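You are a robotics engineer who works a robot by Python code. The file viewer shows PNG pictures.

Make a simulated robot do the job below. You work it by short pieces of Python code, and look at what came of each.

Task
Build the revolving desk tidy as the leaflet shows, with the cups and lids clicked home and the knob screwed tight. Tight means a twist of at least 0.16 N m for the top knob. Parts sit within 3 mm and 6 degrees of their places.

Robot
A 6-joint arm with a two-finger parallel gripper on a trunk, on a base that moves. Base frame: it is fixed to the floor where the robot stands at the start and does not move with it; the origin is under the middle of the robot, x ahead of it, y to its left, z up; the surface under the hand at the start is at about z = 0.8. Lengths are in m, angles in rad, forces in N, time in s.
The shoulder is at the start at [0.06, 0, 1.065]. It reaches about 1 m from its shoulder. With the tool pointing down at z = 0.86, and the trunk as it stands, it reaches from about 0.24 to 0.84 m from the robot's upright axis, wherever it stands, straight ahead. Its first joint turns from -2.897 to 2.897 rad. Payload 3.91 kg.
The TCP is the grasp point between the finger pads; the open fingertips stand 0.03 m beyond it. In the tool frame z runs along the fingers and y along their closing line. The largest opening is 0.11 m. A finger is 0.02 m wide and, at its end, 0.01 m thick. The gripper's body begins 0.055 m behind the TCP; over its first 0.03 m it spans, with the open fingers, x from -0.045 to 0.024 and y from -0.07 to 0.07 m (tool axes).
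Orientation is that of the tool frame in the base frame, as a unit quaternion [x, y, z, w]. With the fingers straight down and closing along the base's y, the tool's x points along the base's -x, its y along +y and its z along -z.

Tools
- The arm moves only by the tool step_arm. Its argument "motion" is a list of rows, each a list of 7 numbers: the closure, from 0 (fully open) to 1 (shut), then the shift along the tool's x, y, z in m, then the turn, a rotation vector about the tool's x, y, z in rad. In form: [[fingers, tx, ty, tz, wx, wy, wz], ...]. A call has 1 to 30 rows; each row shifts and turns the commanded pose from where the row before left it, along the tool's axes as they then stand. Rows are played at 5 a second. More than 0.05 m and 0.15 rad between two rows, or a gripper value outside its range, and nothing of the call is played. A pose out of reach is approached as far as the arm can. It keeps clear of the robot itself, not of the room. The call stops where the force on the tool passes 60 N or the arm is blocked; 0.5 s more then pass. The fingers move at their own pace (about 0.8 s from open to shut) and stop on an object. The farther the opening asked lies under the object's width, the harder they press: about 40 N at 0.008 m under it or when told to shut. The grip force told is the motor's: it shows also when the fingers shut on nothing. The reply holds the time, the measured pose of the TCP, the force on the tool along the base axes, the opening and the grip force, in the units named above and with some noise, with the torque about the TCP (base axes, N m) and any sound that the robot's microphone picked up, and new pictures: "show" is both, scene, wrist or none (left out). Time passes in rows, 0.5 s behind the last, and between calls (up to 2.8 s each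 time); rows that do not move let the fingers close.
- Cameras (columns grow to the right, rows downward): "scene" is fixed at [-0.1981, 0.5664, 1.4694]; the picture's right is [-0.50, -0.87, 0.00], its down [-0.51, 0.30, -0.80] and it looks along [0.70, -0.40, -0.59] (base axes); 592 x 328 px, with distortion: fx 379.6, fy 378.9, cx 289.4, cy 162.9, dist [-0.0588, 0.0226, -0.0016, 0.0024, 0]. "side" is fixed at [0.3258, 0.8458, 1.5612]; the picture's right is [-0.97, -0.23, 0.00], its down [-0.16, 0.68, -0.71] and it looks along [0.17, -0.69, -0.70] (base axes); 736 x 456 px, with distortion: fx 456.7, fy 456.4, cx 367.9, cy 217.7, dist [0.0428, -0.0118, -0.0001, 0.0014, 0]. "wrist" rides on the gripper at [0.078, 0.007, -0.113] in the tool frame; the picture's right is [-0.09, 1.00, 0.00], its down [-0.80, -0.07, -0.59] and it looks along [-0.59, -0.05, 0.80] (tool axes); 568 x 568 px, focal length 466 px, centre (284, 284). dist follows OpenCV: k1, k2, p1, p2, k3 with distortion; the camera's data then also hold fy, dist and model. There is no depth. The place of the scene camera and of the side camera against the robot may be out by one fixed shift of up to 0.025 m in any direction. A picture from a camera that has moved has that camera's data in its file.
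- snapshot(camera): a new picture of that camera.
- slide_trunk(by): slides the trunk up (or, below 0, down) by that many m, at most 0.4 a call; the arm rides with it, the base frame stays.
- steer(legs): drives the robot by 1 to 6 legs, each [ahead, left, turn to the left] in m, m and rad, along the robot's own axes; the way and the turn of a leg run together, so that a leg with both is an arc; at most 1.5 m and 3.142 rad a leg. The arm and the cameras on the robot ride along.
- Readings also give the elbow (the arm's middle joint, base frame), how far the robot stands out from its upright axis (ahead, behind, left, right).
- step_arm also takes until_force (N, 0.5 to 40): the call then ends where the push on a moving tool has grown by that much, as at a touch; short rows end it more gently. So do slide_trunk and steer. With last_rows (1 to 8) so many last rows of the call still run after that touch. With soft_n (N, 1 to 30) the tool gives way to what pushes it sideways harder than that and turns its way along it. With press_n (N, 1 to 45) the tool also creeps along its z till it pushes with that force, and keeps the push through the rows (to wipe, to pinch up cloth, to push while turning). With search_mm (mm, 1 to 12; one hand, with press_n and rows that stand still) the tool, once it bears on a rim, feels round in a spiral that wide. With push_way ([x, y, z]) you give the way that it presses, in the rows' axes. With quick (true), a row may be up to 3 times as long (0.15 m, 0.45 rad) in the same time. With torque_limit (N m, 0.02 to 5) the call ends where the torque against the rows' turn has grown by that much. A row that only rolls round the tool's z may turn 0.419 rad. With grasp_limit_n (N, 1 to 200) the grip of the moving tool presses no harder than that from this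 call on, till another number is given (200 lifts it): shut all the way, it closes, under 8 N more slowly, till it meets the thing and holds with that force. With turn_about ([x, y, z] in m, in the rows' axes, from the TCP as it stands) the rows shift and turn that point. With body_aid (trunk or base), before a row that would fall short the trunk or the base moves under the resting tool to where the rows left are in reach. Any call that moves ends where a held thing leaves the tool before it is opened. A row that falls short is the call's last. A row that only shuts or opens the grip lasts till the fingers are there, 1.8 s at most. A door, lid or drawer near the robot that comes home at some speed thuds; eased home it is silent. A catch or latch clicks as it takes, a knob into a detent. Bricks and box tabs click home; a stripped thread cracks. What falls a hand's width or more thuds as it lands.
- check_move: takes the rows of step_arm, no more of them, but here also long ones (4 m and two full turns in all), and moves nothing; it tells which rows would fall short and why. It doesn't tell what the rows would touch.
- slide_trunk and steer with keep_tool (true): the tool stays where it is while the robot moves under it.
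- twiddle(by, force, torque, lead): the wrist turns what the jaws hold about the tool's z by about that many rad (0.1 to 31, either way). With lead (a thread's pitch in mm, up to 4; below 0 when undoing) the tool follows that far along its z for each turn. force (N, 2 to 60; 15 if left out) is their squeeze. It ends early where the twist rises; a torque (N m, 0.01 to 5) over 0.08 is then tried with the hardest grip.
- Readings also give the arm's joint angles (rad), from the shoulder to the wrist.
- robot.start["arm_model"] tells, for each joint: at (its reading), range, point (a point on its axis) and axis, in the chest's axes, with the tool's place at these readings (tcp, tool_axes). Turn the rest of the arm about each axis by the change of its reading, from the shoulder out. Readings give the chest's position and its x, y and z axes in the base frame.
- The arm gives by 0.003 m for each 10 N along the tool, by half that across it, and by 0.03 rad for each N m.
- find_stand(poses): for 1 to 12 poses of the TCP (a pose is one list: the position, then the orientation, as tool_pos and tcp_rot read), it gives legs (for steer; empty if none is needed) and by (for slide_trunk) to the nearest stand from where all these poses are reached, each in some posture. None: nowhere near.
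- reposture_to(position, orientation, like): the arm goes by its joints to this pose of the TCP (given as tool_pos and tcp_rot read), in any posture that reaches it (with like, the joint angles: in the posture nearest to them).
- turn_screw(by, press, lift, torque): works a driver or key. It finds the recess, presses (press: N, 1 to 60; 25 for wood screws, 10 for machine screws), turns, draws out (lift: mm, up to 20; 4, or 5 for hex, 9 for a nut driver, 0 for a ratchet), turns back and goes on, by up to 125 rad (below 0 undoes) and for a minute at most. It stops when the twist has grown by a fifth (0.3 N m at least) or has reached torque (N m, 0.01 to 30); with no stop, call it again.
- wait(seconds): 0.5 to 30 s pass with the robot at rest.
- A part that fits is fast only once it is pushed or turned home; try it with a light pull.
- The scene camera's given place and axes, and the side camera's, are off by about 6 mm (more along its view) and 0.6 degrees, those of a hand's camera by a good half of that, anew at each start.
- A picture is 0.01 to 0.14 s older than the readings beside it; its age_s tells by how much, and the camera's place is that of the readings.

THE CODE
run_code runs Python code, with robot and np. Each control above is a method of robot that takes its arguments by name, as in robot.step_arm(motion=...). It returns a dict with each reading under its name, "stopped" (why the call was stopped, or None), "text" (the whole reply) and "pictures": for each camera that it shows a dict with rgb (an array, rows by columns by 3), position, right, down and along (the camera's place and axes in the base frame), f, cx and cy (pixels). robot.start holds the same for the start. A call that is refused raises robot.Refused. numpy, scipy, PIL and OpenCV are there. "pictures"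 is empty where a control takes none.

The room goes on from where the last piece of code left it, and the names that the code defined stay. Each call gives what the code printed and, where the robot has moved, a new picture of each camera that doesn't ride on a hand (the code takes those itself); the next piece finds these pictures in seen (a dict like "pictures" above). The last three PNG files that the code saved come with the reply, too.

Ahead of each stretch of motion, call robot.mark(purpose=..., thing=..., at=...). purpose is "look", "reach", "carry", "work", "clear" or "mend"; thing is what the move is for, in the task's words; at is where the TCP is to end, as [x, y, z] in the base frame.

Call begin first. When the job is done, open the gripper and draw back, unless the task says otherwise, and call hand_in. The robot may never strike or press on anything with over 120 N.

Request:
begin()

```text
The code runs in /workdir/runs/start0.
clock: 0.0
tool_pos: [0.3442, 0.3485, 1.123]
tcp_rot: [0.0, 1.0, -0.001, 0.001]
ft_force: [-0.3, -0.6, 0.1]
moment: [0.01, 0.0, 0.0]
finger_gap: 0.11
gripper_force: 0.1
joint angles: [-1.03, 0.384, 0.0, 1.491, 0.0, 1.269, 1.03]
elbow: [0.1178, 0.0972, 1.4811]
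trunk travel left (down, up): [-0.48, 0.06]
robot x, y, heading: [-0.0011, 0.0016, -0.001]
stands out: [0.394, 0.28, 0.433, 0.28]
chest position: [0.0, 0.0005, 1.0644]
chest axes: [[1.0, 0.0, -0.0002], [0.0, 1.0, -0.0011], [0.0002, 0.0011, 1.0]]
at 0 s; pictures: scene, side
```

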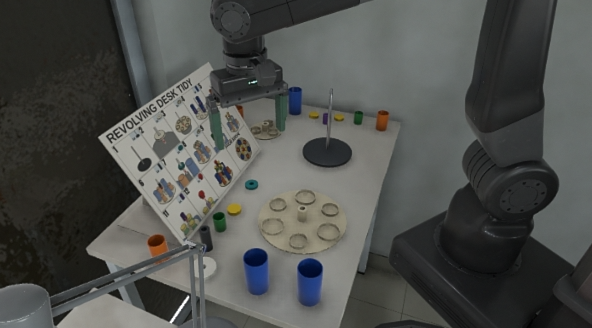

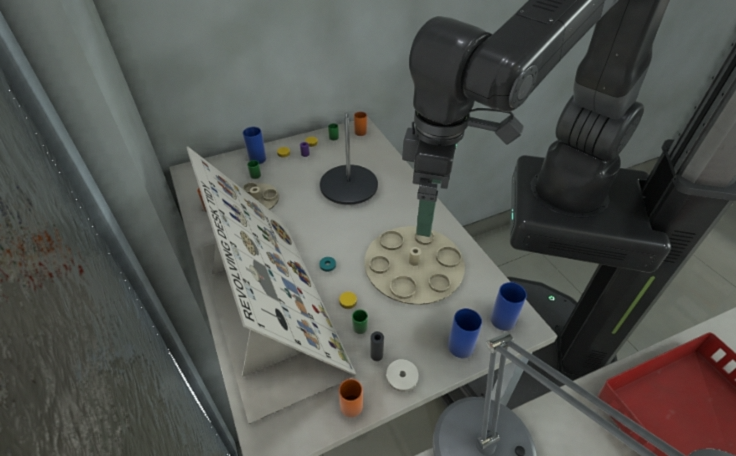

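```python
from PIL import Image
import cv2
print({k:v for k,v in robot.start.items() if k not in('pictures',)})
def save(p,name,s=2,crop=None):
    im=Image.fromarray(p['rgb'] if isinstance(p,dict) else p)
    if crop: im=im.crop(crop)
    im=im.resize((int(im.width*s),int(im.height*s)),Image.LANCZOS); im.save(name)
for c in ['scene','side','wrist']:
    r=robot.snapshot(camera=c)
    p=r['pictures'][c]
    print(c,{k:v for k,v in p.items() if k!='rgb'})
    save(p,c+'.png',2.2)
```

```text
{'stopped': None, 'text': 'clock: 0.0\ntool_pos: [0.3442, 0.3485, 1.123]\ntcp_rot: [0.0, 1.0, -0.001, 0.001]\nft_force: [-0.3, -0.6, 0.1]\nmoment: [0.01, 0.0, 0.0]\nfinger_gap: 0.11\ngripper_force: 0.1\njoint angles: [-1.03, 0.384, 0.0, 1.491, 0.0, 1.269, 1.03]\nelbow: [0.1178, 0.0972, 1.4811]\ntrunk travel left (down, up): [-0.48, 0.06]\nrobot x, y, heading: [-0.0011, 0.0016, -0.001]\nstands out: [0.394, 0.28, 0.433, 0.28]\nchest position: [0.0, 0.0005, 1.0644]\nchest axes: [[1.0, 0.0, -0.0002], [0.0, 1.0, -0.0011], [0.0002, 0.0011, 1.0]]', 'clock': 0.0, 'tool_pos': [0.3442, 0.3485, 1.123], 'tcp_rot': [0.0, 1.0, -0.001, 0.001], 'ft_force': [-0.3, -0.6, 0.1], 'moment': [0.01, 0.0, 0.0], 'finger_gap': 0.11, 'gripper_force': 0.1, 'joint angles': [-1.03, 0.384, 0.0, 1.491, 0.0, 1.269, 1.03], 'elbow': [0.1178, 0.0972, 1.4811], 'trunk travel left (down, up)': [-0.48, 0.06], 'robot x, y, heading': [-0.0011, 0.0016, -0.001], 'stands out': [0.394, 0.28, 0.433, 0.28], 'chest position': [0.0, 0.0005, 1.0644], 'chest axes': [[1.0, 0.0, -0.0002], [0.0, 1.0, -0.0011], [0.0002, 0.0011, 1.0]], 'arm_model': {'at': [-1.02922, 0.38327, 0.0, 1.48964, 0.0, 1.26885, 1.02922], 'range': [[-2.86234, 2.86234], [-1.46608, 2.05949], [0.0, 0.0], [0.03491, 2.6529], [-2.86234, 2.86234], [-2.00713, 2.00713], [-3.00197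, 3.00197]], 'point': [[0.0598, -0.001, -0.1799], [0.0597, -0.0012, 0.0001], [0.0846, 0.04, 0.1198], [0.1186, 0.0964, 0.4178], [0.1676, 0.178, 0.3359], [0.3439, 0.3448, 0.2633], [0.3439, 0.3449, 0.1933]], 'axis': [[0.0002, 0.0011, -1.0], [-0.8569, 0.5154, 0.0004], [0.0, 0.0, 0.0], [-0.8569, 0.5154, 0.0004], [0.4922, 0.8185, -0.2965], [-0.8569, 0.5154, 0.0003], [0.0003, 0.001, -1.0]], 'slides': [False, False, False, False, False, False, False], 'tcp': [0.344, 0.345, 0.0583], 'tool_axes': [[-1.0, -0.0001, -0.0003], [-0.0001, 1.0, 0.001], [0.0003, 0.001, -1.0]]}}
scene {'position': array([-0.1981,  0.5664,  1.4694]), 'right': array([-0.4979, -0.8672,  0.    ]), 'down': array([-0.5147,  0.2955, -0.8048]), 'along': array([ 0.698 , -0.4008, -0.5935]), 'f': 379.6, 'cx': 289.4, 'cy': 162.9, 'fy': 378.9, 'dist': array([-0.0588,  0.0226, -0.0016,  0.0024,  0.    ]), 'model': 'radial', 'age_s': 0.098}
side {'position': array([0.3258, 0.8458, 1.5612]), 'right': array([-0.9728, -0.2317,  0.    ]), 'down': array([-0.1624,  0.6816, -0.7135]), 'along': array([ 0.1653, -0.694 , -0.7007]), 'f': 456.7, 'cx': 367.9, 'cy': 217.7, 'fy': 456.4, 'dist': array([ 0.0428, -0.0118, -0.0001,  0.0014,  0.    ]), 'model': 'radial', 'age_s': 0.077}
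wrist {'position': array([0.2657, 0.3536, 1.2364]), 'right': array([ 0.0869,  0.9962, -0.0023]), 'down': array([ 0.8019, -0.0686,  0.5935]), 'along': array([ 0.591 , -0.0534, -0.8049]), 'f': 466.5, 'cx': 284.0, 'cy': 284.0, 'age_s': 0.09}
at 0 s; pictures: scene.png, side.png, wrist.png
```

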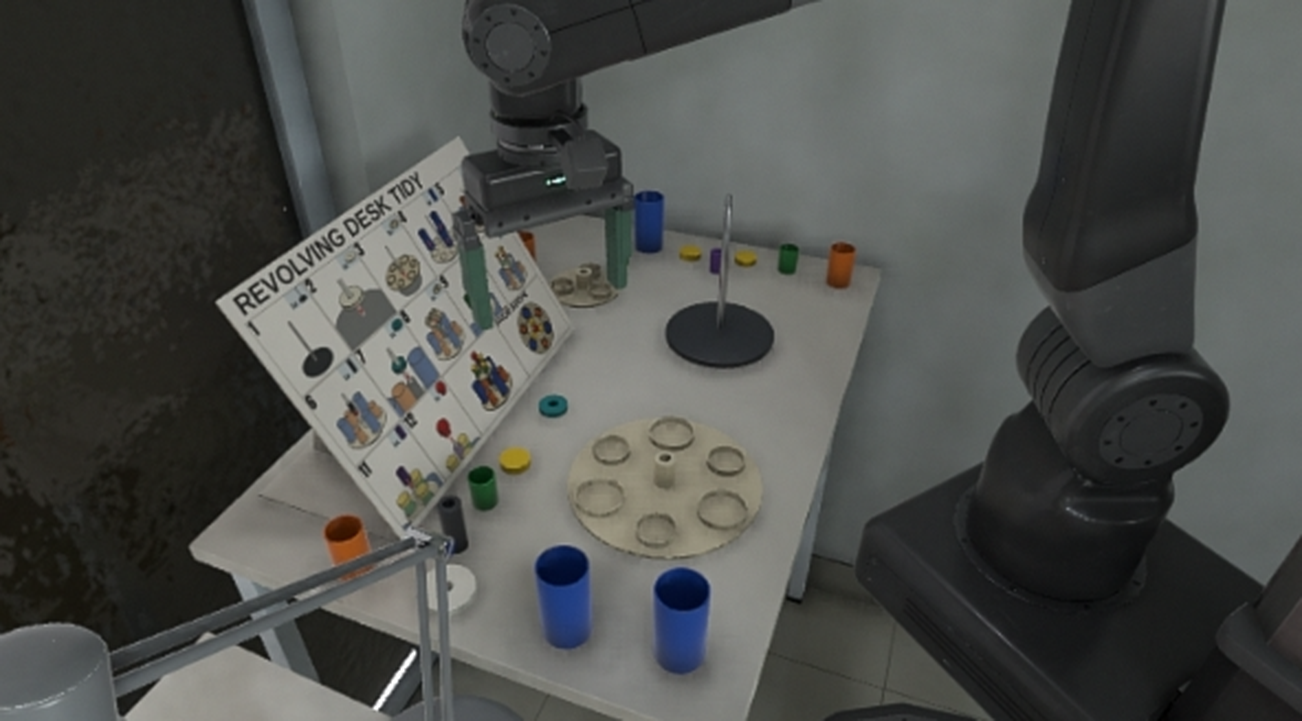

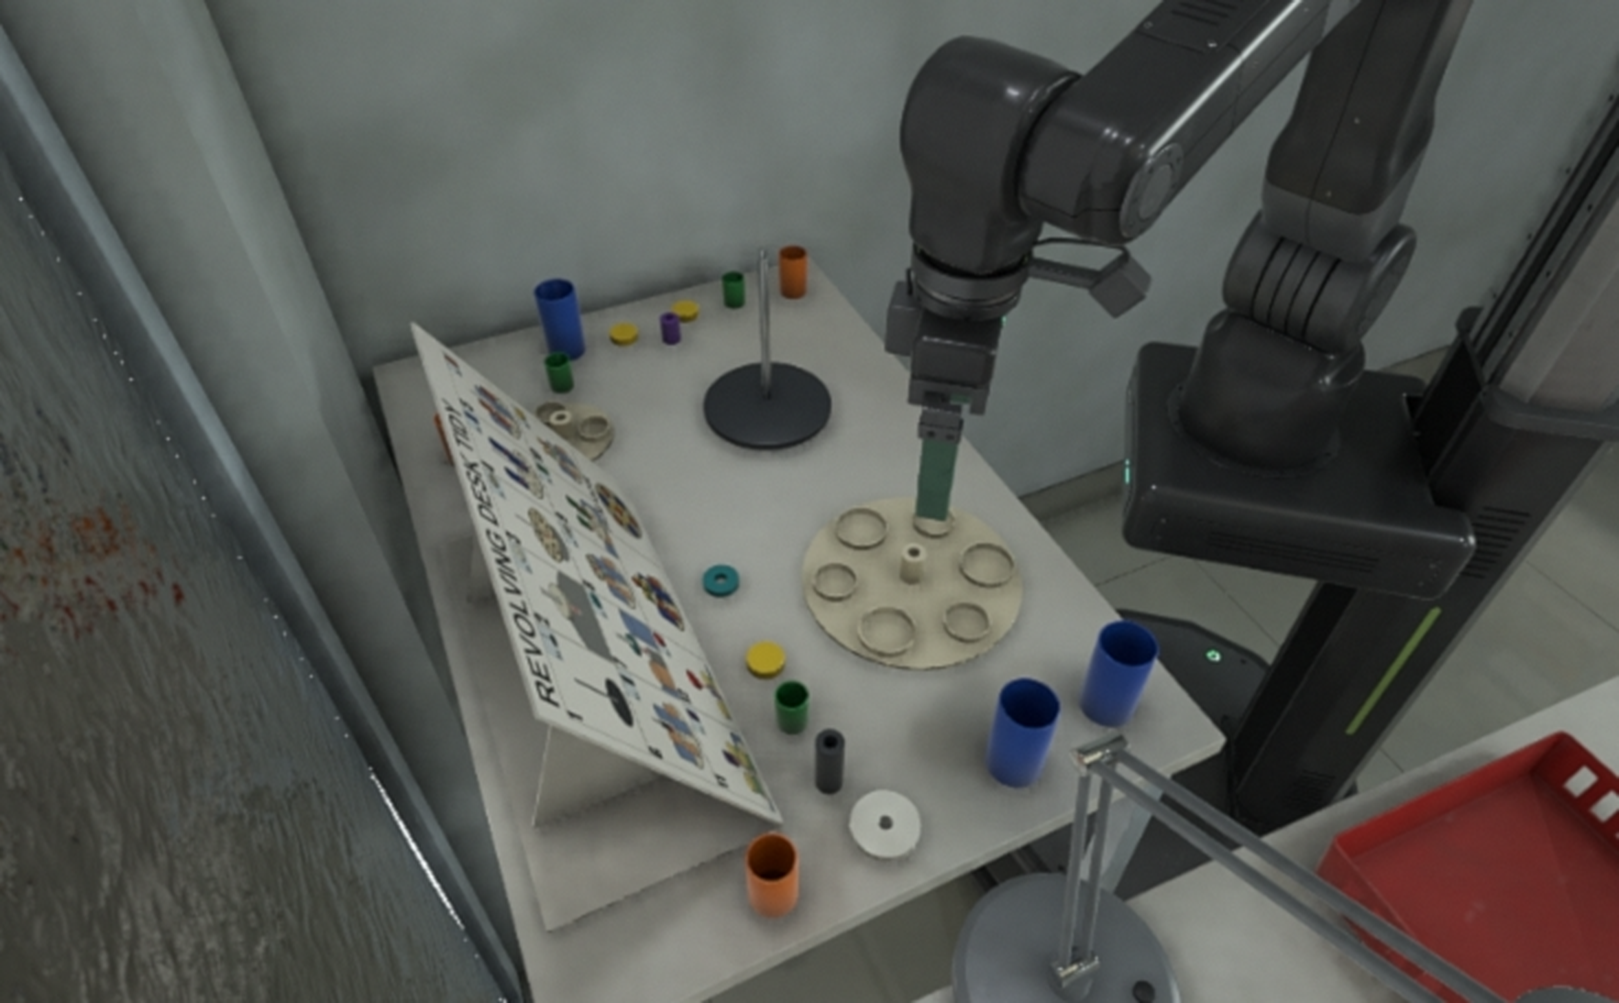

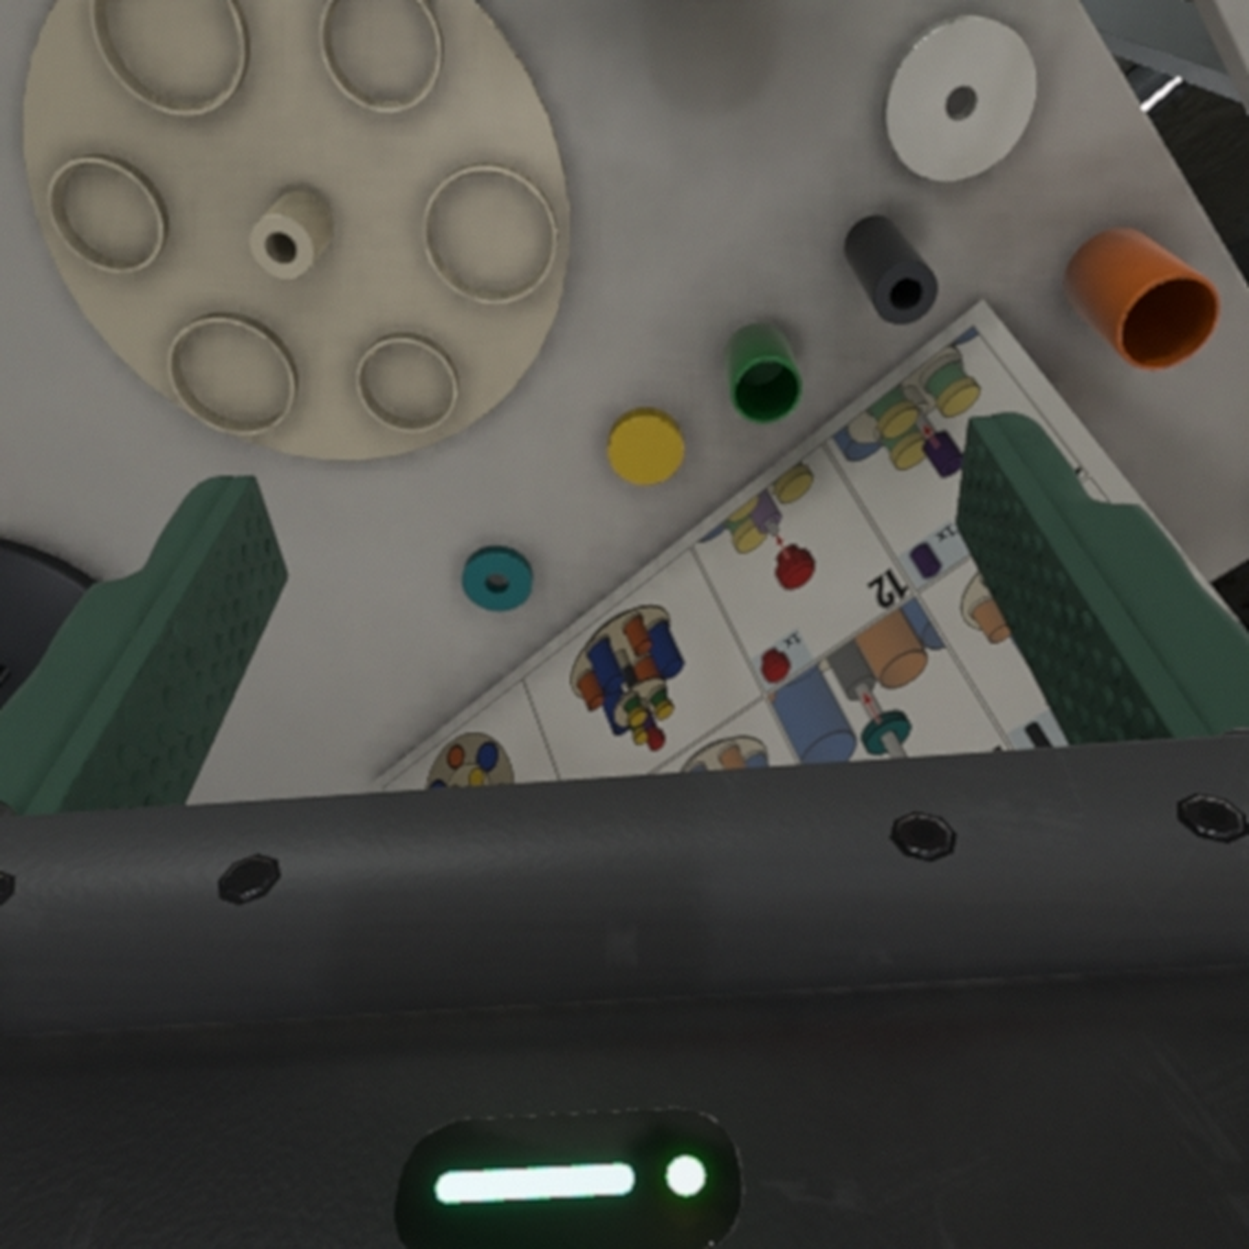

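```python
from scipy.spatial.transform import Rotation as R
from scipy.optimize import least_squares
np.set_printoptions(precision=4,suppress=True,linewidth=150)
def snap(c,n=1):
    ims=[]
    for i in range(n):
        r=robot.snapshot(camera=c); p=dict(r['pictures'][c]); ims.append(p['rgb'].astype(float))
    p['rgb']=np.clip(np.mean(ims,0)+.5,0,255).astype(np.uint8)
    return p
def KD(p):
    K=np.array([[p['f'],0,p['cx']],[0,p.get('fy',p['f']),p['cy']],[0,0,1.]])
    return K,np.array(p.get('dist',np.zeros(5)),float)
def Rm(p): return np.array([p['right'],p['down'],p['along']],float)
def ray(p,uv):
    K,D=KD(p)
    x=cv2.undistortPoints(np.array(uv,float).reshape(-1,1,2),K,D).reshape(-1,2)
    d=np.c_[x,np.ones(len(x))]@Rm(p)
    d/=np.linalg.norm(d,axis=1)[:,None]
    return d if np.ndim(uv)>1 else d[0]
def onz(p,uv,z):
    d=ray(p,uv); o=np.array(p['position'])
    t=(z-o[2])/d[...,2]
    return o+d*np.expand_dims(t,-1)
def proj(p,X):
    K,D=KD(p); X=np.array(X,float)
    Y=(X.reshape(-1,3)-p['position'])@Rm(p).T
    uv=cv2.projectPoints(Y,np.zeros(3),np.zeros(3),K,D)[0].reshape(-1,2)
    return uv if X.ndim>1 else uv[0]
def tri(obs):
    A=np.zeros((3,3));b=np.zeros(3)
    for p,uv in obs:
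        d=ray(p,uv);M=np.eye(3)-np.outer(d,d);A+=M;b+=M@p['position']
    X=np.linalg.solve(A,b)
    return X,[np.round(proj(p,X)-uv,1) for p,uv in obs]
S0=snap('scene',8);D0=snap('side',8);W0=snap('wrist',6)
print(robot.snapshot(camera='wrist')['text'])
for nm,a,b in [('TL',(217,300),(538,716)),('TR',(459,137),(414,323)),('BL',(404,534),(781,822)),('post top',(728,197),(764,252)),('teal',(553,403),(721,578)),('hub',(664,458),(913,552)),('lid',(515,457),(765,657)),('white',(448,587),(885,822))]:
    print(nm,tri([(S0,np.array(a)/2.2-.27),(D0,np.array(b)/2.2-.27)]))
save(S0,'a.png',6,(90,50,280,255))
save(D0,'b.png',5,(170,100,400,260))
save(S0,'c.png',6,(200,70,410,200))
```

```text
taken
TL (array([0.5452, 0.5811, 1.0689]), [array([ 0.8, -1.1]), array([0.2, 2.2])])
TR (array([0.8025, 0.255 , 1.0688]), [array([ 0.1, -0.1]), array([-0. ,  0.2])])
BL (array([0.4354, 0.4836, 0.8074]), [array([ 0.6, -0.8]), array([0.2, 1.3])])
post top (array([ 0.5773, -0.0088,  1.0126]), [array([-0.2,  0.5]), array([-0. , -0.7])])
teal (array([0.5554, 0.2543, 0.8066]), [array([ 0.4, -0.7]), array([0.1, 1. ])])
hub (array([0.3774, 0.2006, 0.8324]), [array([ 0.4, -0.8]), array([0.1, 1. ])])
lid (array([0.4893, 0.3339, 0.8055]), [array([ 0.6, -0.9]), array([0.2, 1.4])])
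white (array([0.3547, 0.4634, 0.8003]), [array([ 1.3, -1.9]), array([0.6, 2.9])])
at 0 s; pictures: a.png, b.png, c.png
```

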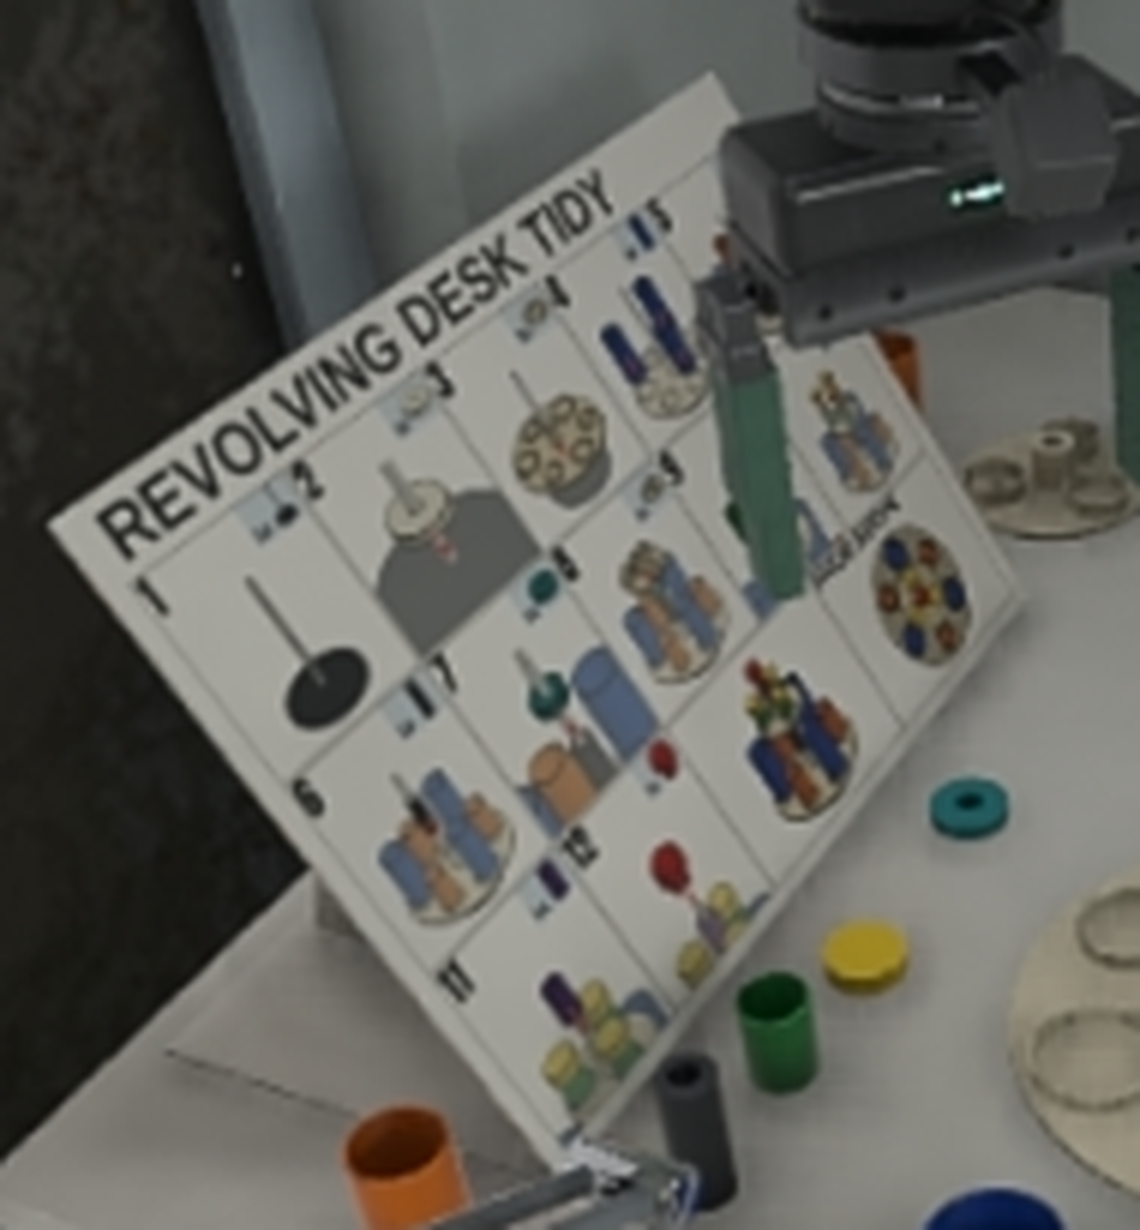

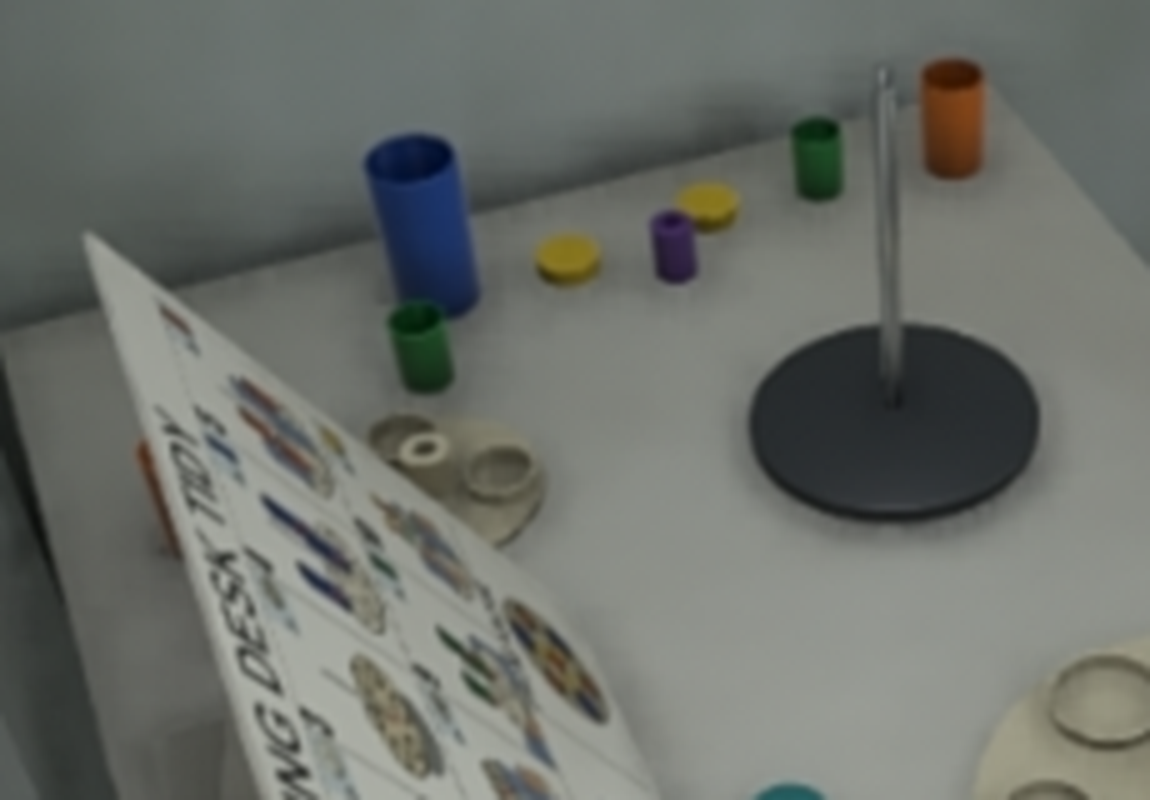

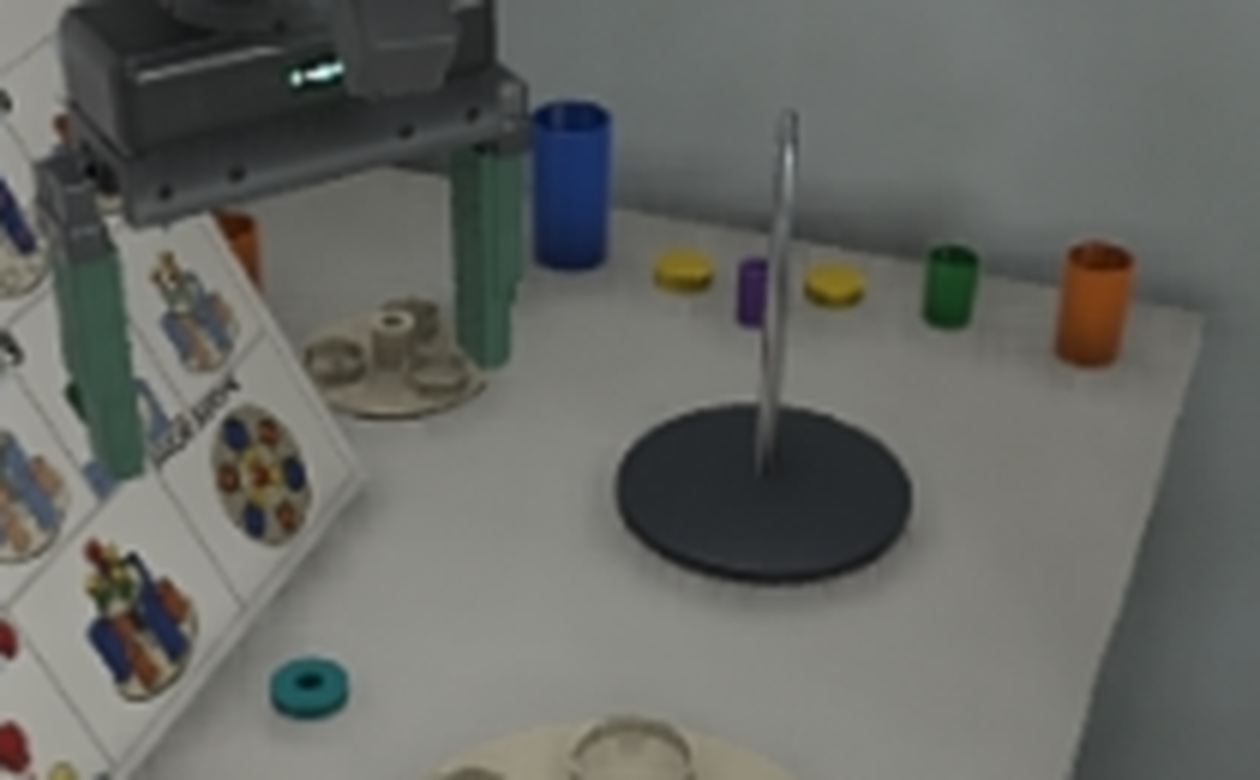

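```python
def rect(p,O,U,V,w,h):
    a,b=np.meshgrid((np.arange(w)+.5)/w,(np.arange(h)+.5)/h)
    X=O+a[...,None]*U+b[...,None]*V
    uv=proj(p,X.reshape(-1,3)).reshape(h,w,2).astype(np.float32)
    return cv2.remap(p['rgb'],uv[...,0],uv[...,1],cv2.INTER_CUBIC)
TL=np.array([0.5452, 0.5811, 1.0689]);TR=np.array([0.8025, 0.255 , 1.0688]);BL=np.array([0.4354, 0.4836, 0.8074])
save(rect(S0,TL,TR-TL,BL-TL,1260,900),'a.png',1)
def topmap(p,z=0.8,x0=0.1,x1=1.05,y0=-0.35,y1=0.7,s=1100,g=0.1):
    w=int((y1-y0)*s);h=int((x1-x0)*s)
    im=rect(p,np.array([x1,y1,z]),np.array([0,y0-y1,0]),np.array([x0-x1,0,0]),w,h).copy()
    for x in np.arange(np.ceil(x0/g)*g,x1,g):
        r=int((x1-x)*s);cv2.line(im,(0,r),(w,r),(255,255,0),1);cv2.putText(im,'%.2f'%x,(2,r-2),0,.5,(255,0,0),1)
    for y in np.arange(np.ceil(y0/g)*g,y1,g):
        c=int((y1-y)*s);cv2.line(im,(c,0),(c,h),(255,255,0),1);cv2.putText(im,'%.2f'%y,(c+2,14),0,.5,(255,0,0),1)
    return im
save(topmap(S0),'b.png',1);save(topmap(D0),'c.png',1)
```

```text
at 0 s; pictures: a.png, b.png, c.png
```

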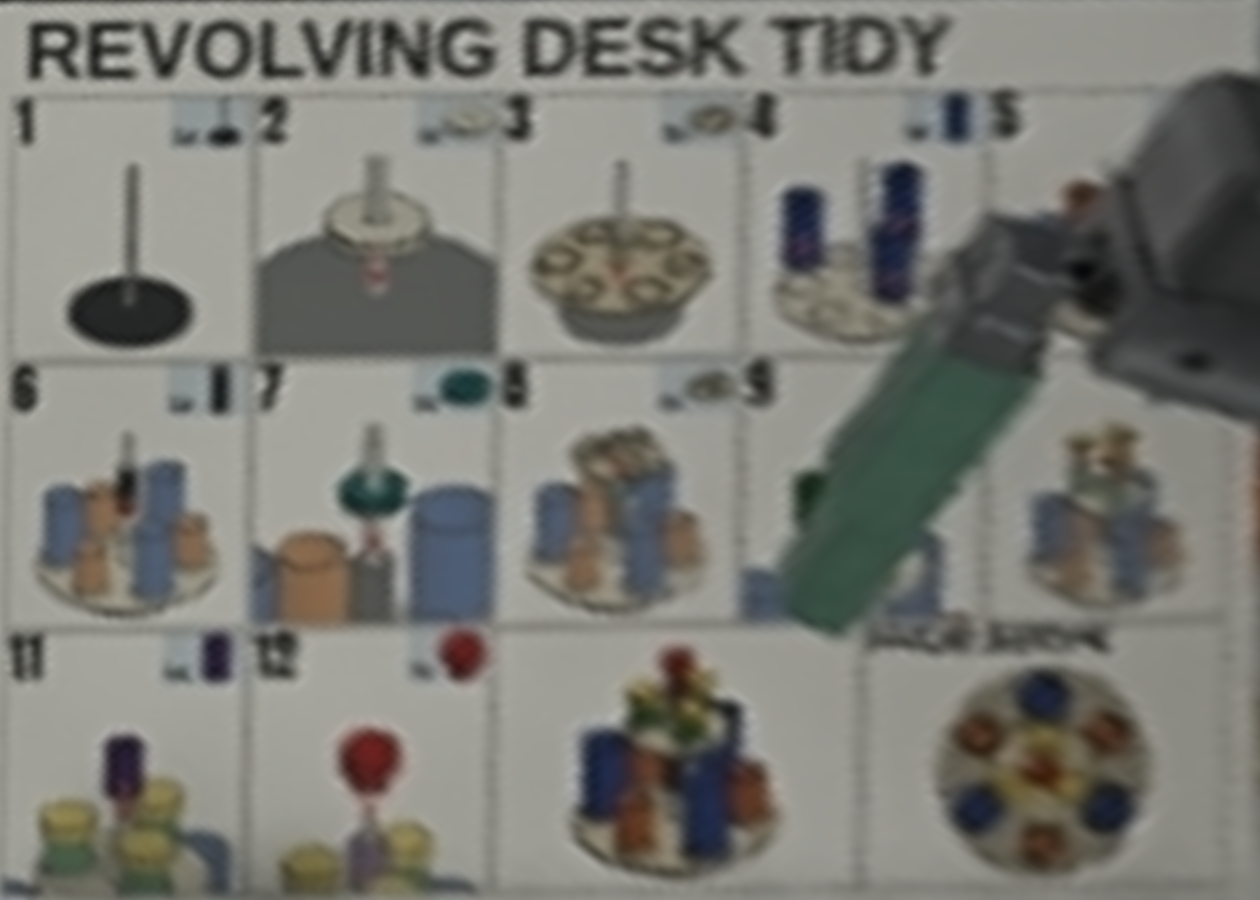

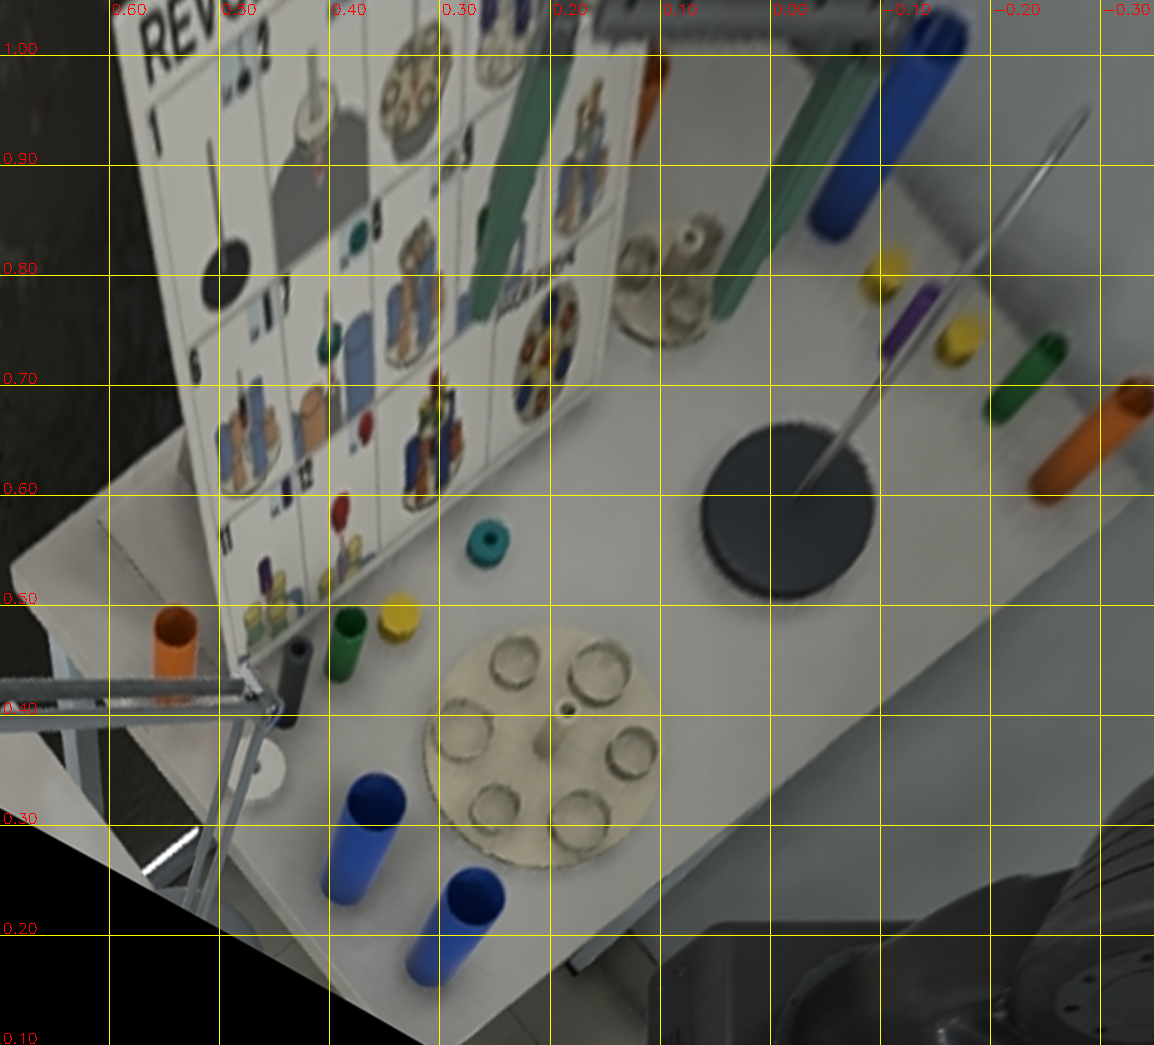

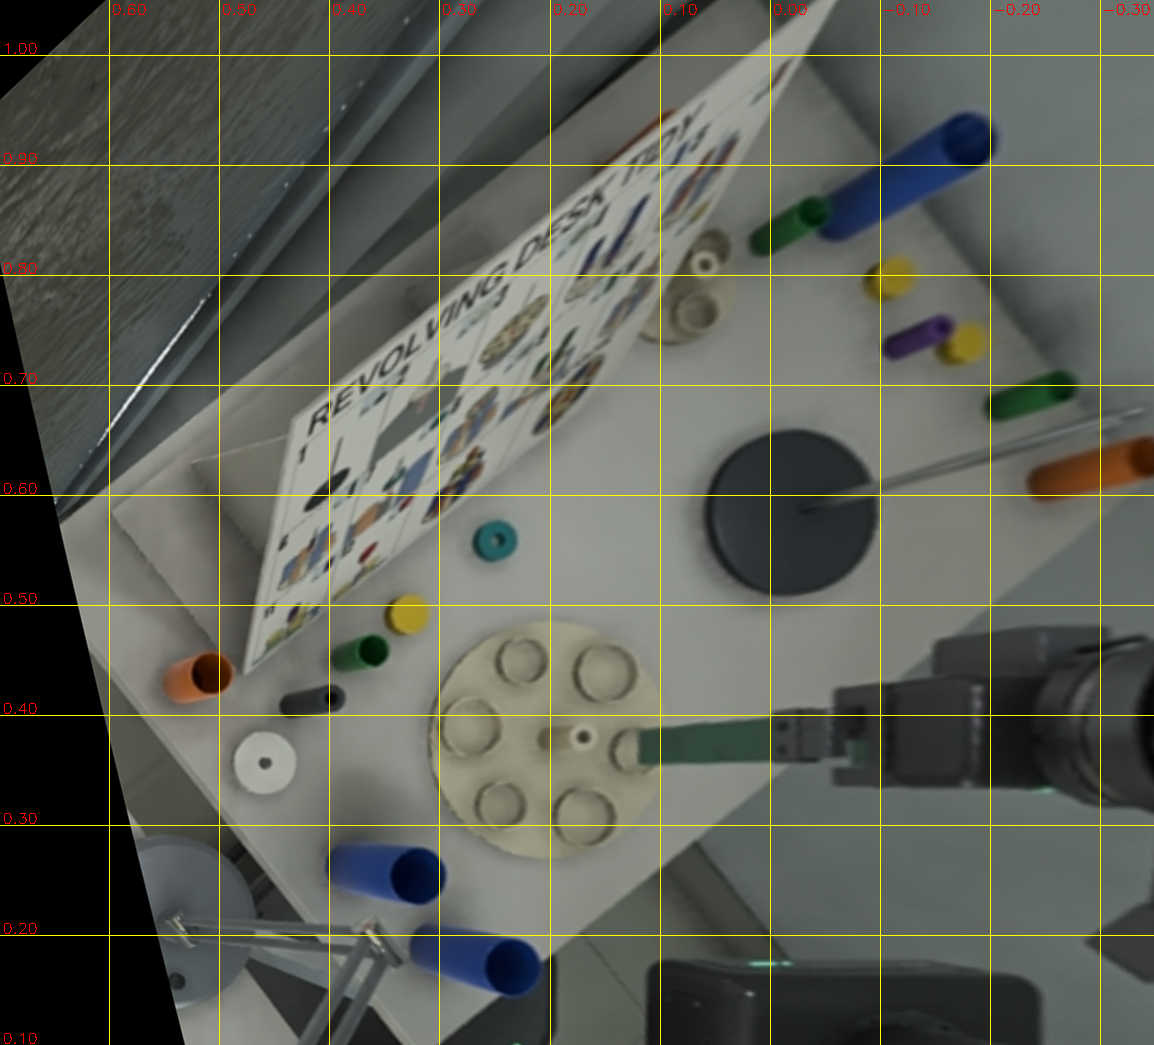

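```python
print('lamp elbow',tri([(S0,np.array((428,541))/2.2-.27),(D0,np.array((1100,752))/2.2-.27)]))
print('chest corner',tri([(S0,np.array((862,528))/2.2-.27),(D0,np.array((1128,520))/2.2-.27)]))
P0=np.array(robot.start['tool_pos']);R0=R.from_quat(robot.start['tcp_rot'])
# hand silhouette in tool x-z plane, from side camera
s=2500
O=P0+R0.apply([-0.12,0,-0.32]);U=R0.apply([0.28,0,0]);V=R0.apply([0,0,0.4])
im=rect(D0,O,U,V,int(.28*s),int(.4*s)).copy()
im=np.clip(im.astype(float)*1.8,0,255).astype(np.uint8)
for x in np.arange(-0.12,0.16,0.02):
    c=int((x+.12)*s);cv2.line(im,(c,0),(c,1000),(255,255,0),1);cv2.putText(im,'%.2f'%x,(c+2,14),0,.4,(255,0,0),1)
for z in np.arange(-0.32,0.08,0.02):
    c=int((z+.32)*s);cv2.line(im,(0,c),(1000,c),(255,255,0),1);cv2.putText(im,'%.2f'%z,(2,c-2),0,.4,(255,0,0),1)
save(im,'a.png',1)
save(W0,'b.png',5,(320,0,568,210))
save(W0,'c.png',4,(0,0,330,300))
```

```text
lamp elbow (array([0.2279, 0.494 , 1.0103]), [array([ 1.3, -1.9]), array([0.7, 2.8])])
chest corner (array([0.1798, 0.0963, 0.8349]), [array([-2.1,  3.7]), array([-0.3, -4.2])])
at 0 s; pictures: a.png, b.png, c.png
```

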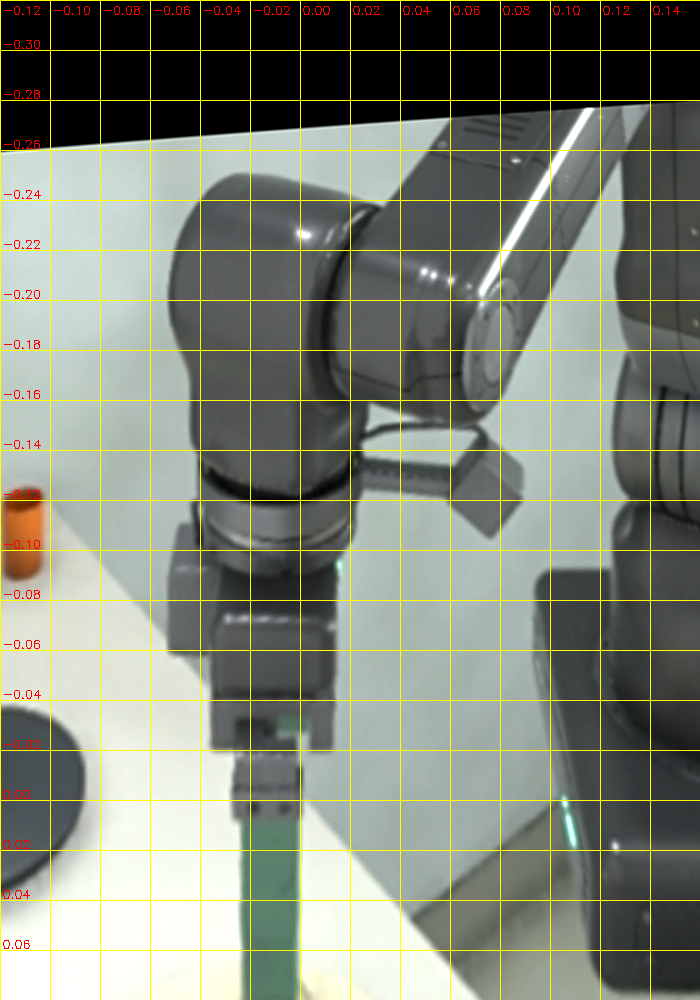

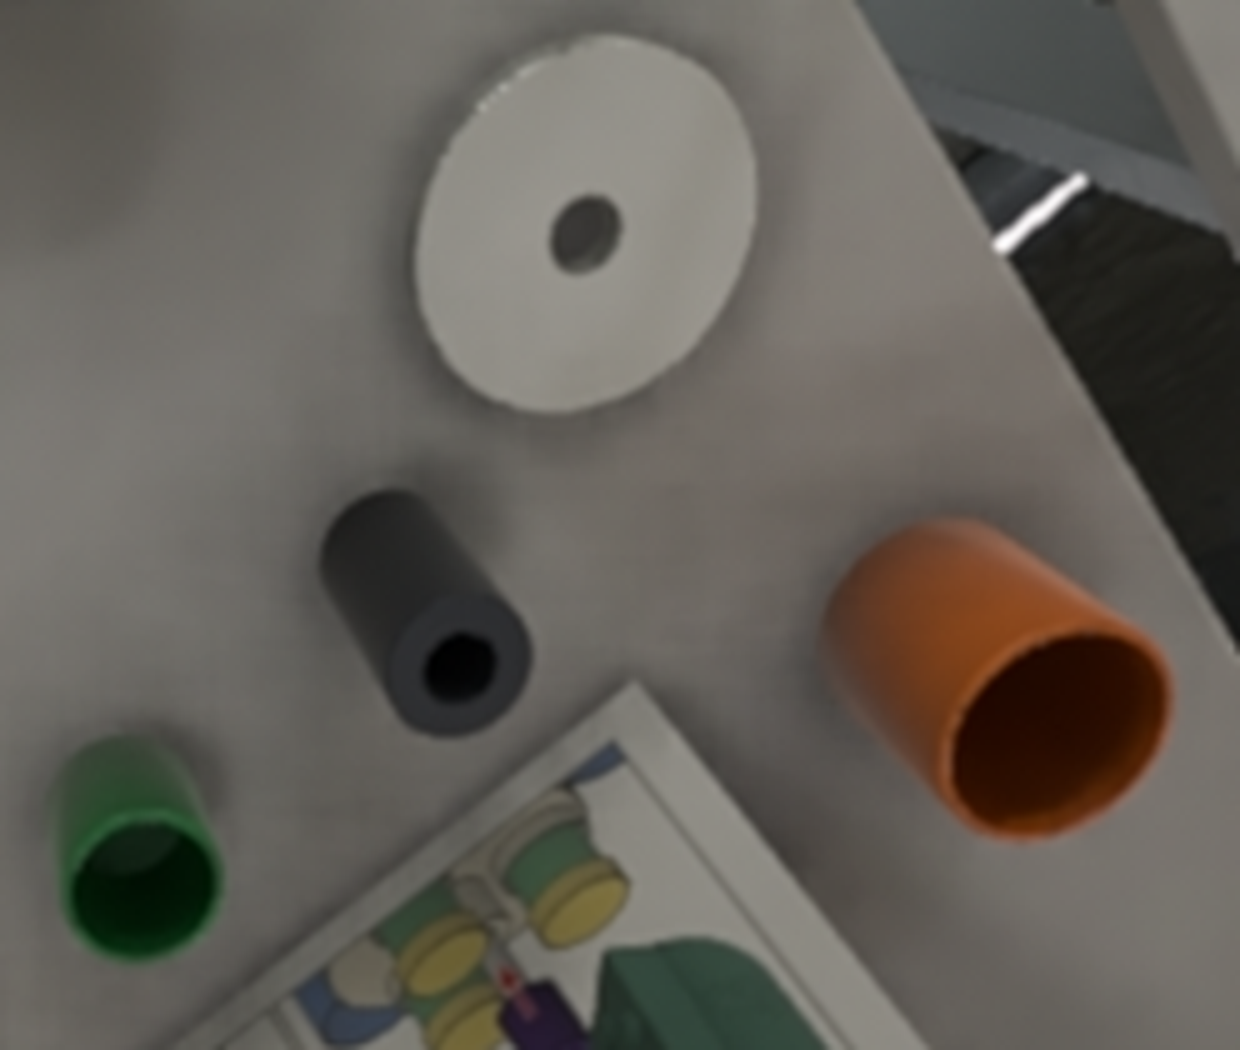

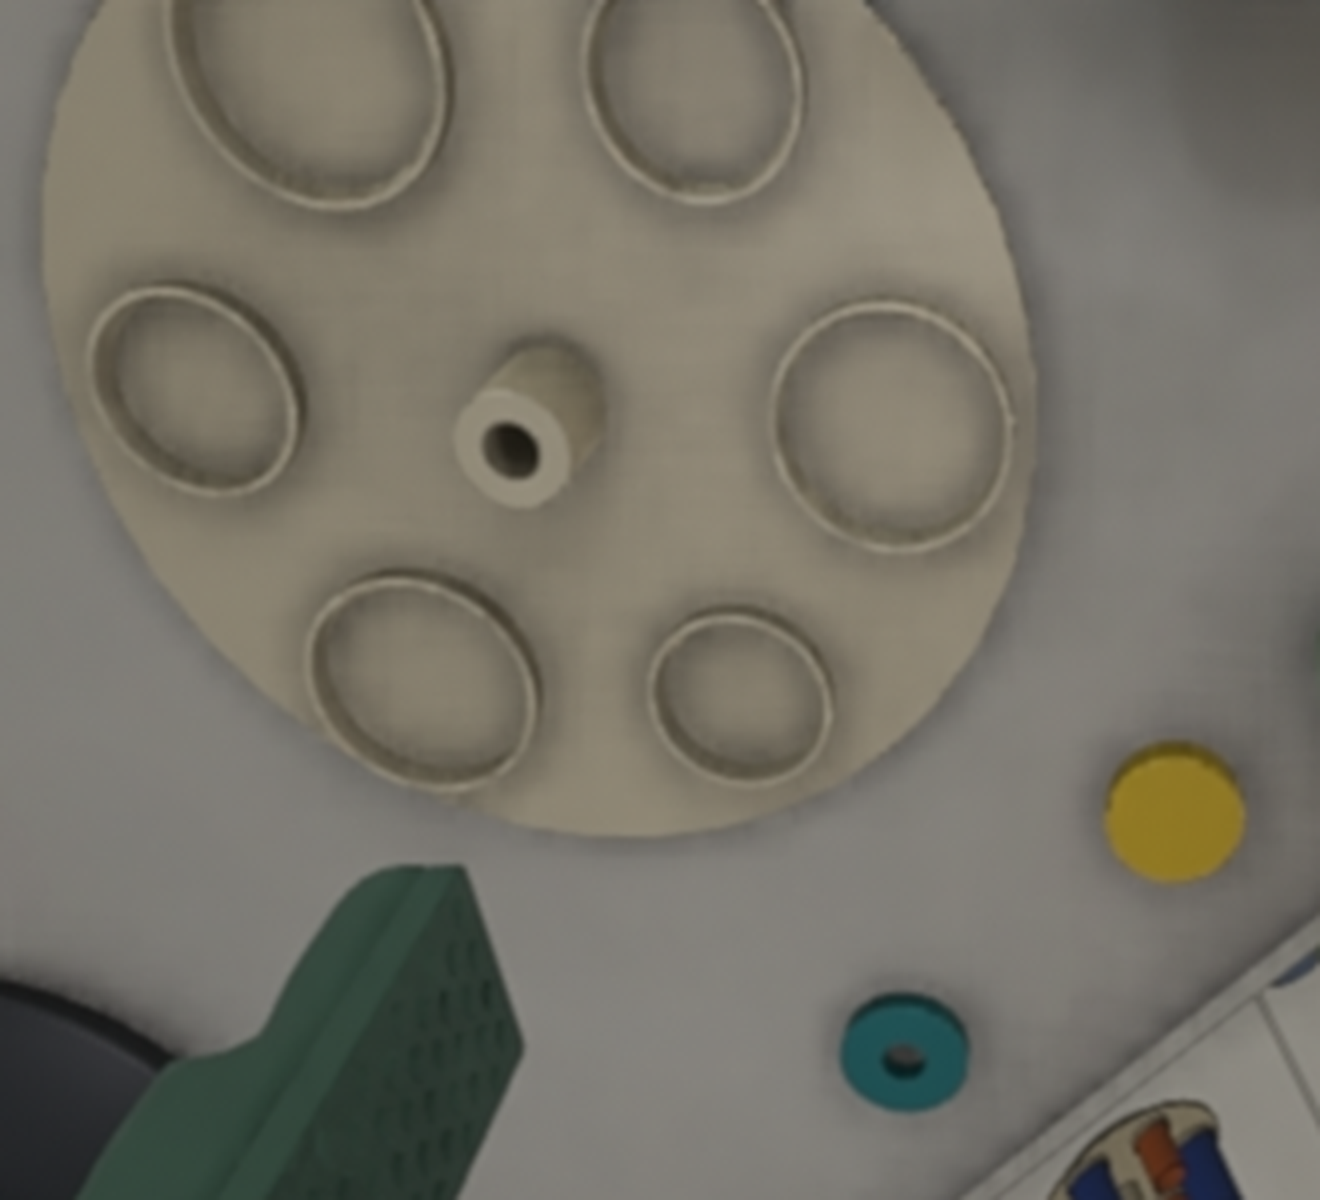

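```python
from scipy.ndimage import map_coordinates, gaussian_filter1d
for i in range(3):
    r=robot.snapshot(camera='wrist');p=r['pictures']['wrist'];print(p['position'],p['along'],p['right'],[k for k in r])
print(R0.inv().apply(W0['position']-P0), R0.inv().apply(Rm(W0)))
for c in [(0.01,-0.055,0.03),(-0.01,-0.055,0.03),(0.01,0.055,0.03),(-0.01,0.055,0.03)]:
    print(c,proj(W0,P0+R0.apply(c)))
print((463/4-.5,866/4-.5),(524/4-.5,1047/4-.5),(320+605/5-.5,955/5-.5),(958/2.2-.5,527/2.2-.5))
def zoom(p,c,half,s,gain=1,pts=None):
    x0=int(c[0]-half);y0=int(c[1]-half)
    im=Image.fromarray(p['rgb']).crop((x0,y0,x0+2*half,y0+2*half)).resize((int(2*half*s),int(2*half*s)),Image.BICUBIC)
    im=np.clip(np.array(im)*float(gain),0,255).astype(np.uint8)
    st=10 if half<=60 else 20 if half<=150 else 50
    for x in range((x0//st+1)*st,x0+2*half,st):
        X=int((x-x0+.5)*s);cv2.line(im,(X,0),(X,8),(255,255,0),1);cv2.putText(im,str(x),(X-10,20),0,.35,(255,255,0),1)
    for y in range((y0//st+1)*st,y0+2*half,st):
        Y=int((y-y0+.5)*s);cv2.line(im,(0,Y),(8,Y),(255,255,0),1);cv2.putText(im,str(y),(10,Y+4),0,.35,(255,255,0),1)
    if pts is not None:
        for q in np.reshape(pts,(-1,2)):
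            cv2.circle(im,(int((q[0]-x0+.5)*s),int((q[1]-y0+.5)*s)),1,(255,0,255),-1)
    return im
save(np.hstack([zoom(W0,(120,240),40,7,1.8),zoom(W0,(445,215),40,7,1.8)]),'a.png',1)
save(np.hstack([zoom(S0,(218,135),25,8,1.6),zoom(S0,(282,118),25,8,1.6),zoom(D0,(425,220),25,8,1.6)]),'b.png',1)
save(np.hstack([zoom(S0,(331,100),16,12,1.6),zoom(D0,(347,124),16,12,1.6),zoom(S0,(204,267),16,12,1.3)]),'c.png',1)
```

```text
[0.2657 0.3536 1.2364] [ 0.591  -0.0534 -0.8049] [ 0.0869  0.9962 -0.0023] ['stopped', 'text', 'taken', 'pictures']
[0.2657 0.3536 1.2364] [ 0.591  -0.0534 -0.8049] [ 0.0869  0.9962 -0.0023] ['stopped', 'text', 'taken', 'pictures']
[0.2657 0.3536 1.2364] [ 0.591  -0.0534 -0.8049] [ 0.0869  0.9962 -0.0023] ['stopped', 'text', 'taken', 'pictures']
[ 0.0783  0.0049 -0.1136] [[-0.0869  0.9962  0.0005]
 [-0.8031 -0.0698 -0.5918]
 [-0.5894 -0.0518  0.8062]]
(0.01, -0.055, 0.03) [126.6917 207.9049]
(-0.01, -0.055, 0.03) [142.2888 257.0055]
(0.01, 0.055, 0.03) [454.1296 181.732 ]
(-0.01, 0.055, 0.03) [446.8966 234.3939]
(115.25, 216.0) (130.5, 261.25) (440.5, 190.5) (434.95454545454544, 239.04545454545453)
at 0 s; pictures: a.png, b.png, c.png
```

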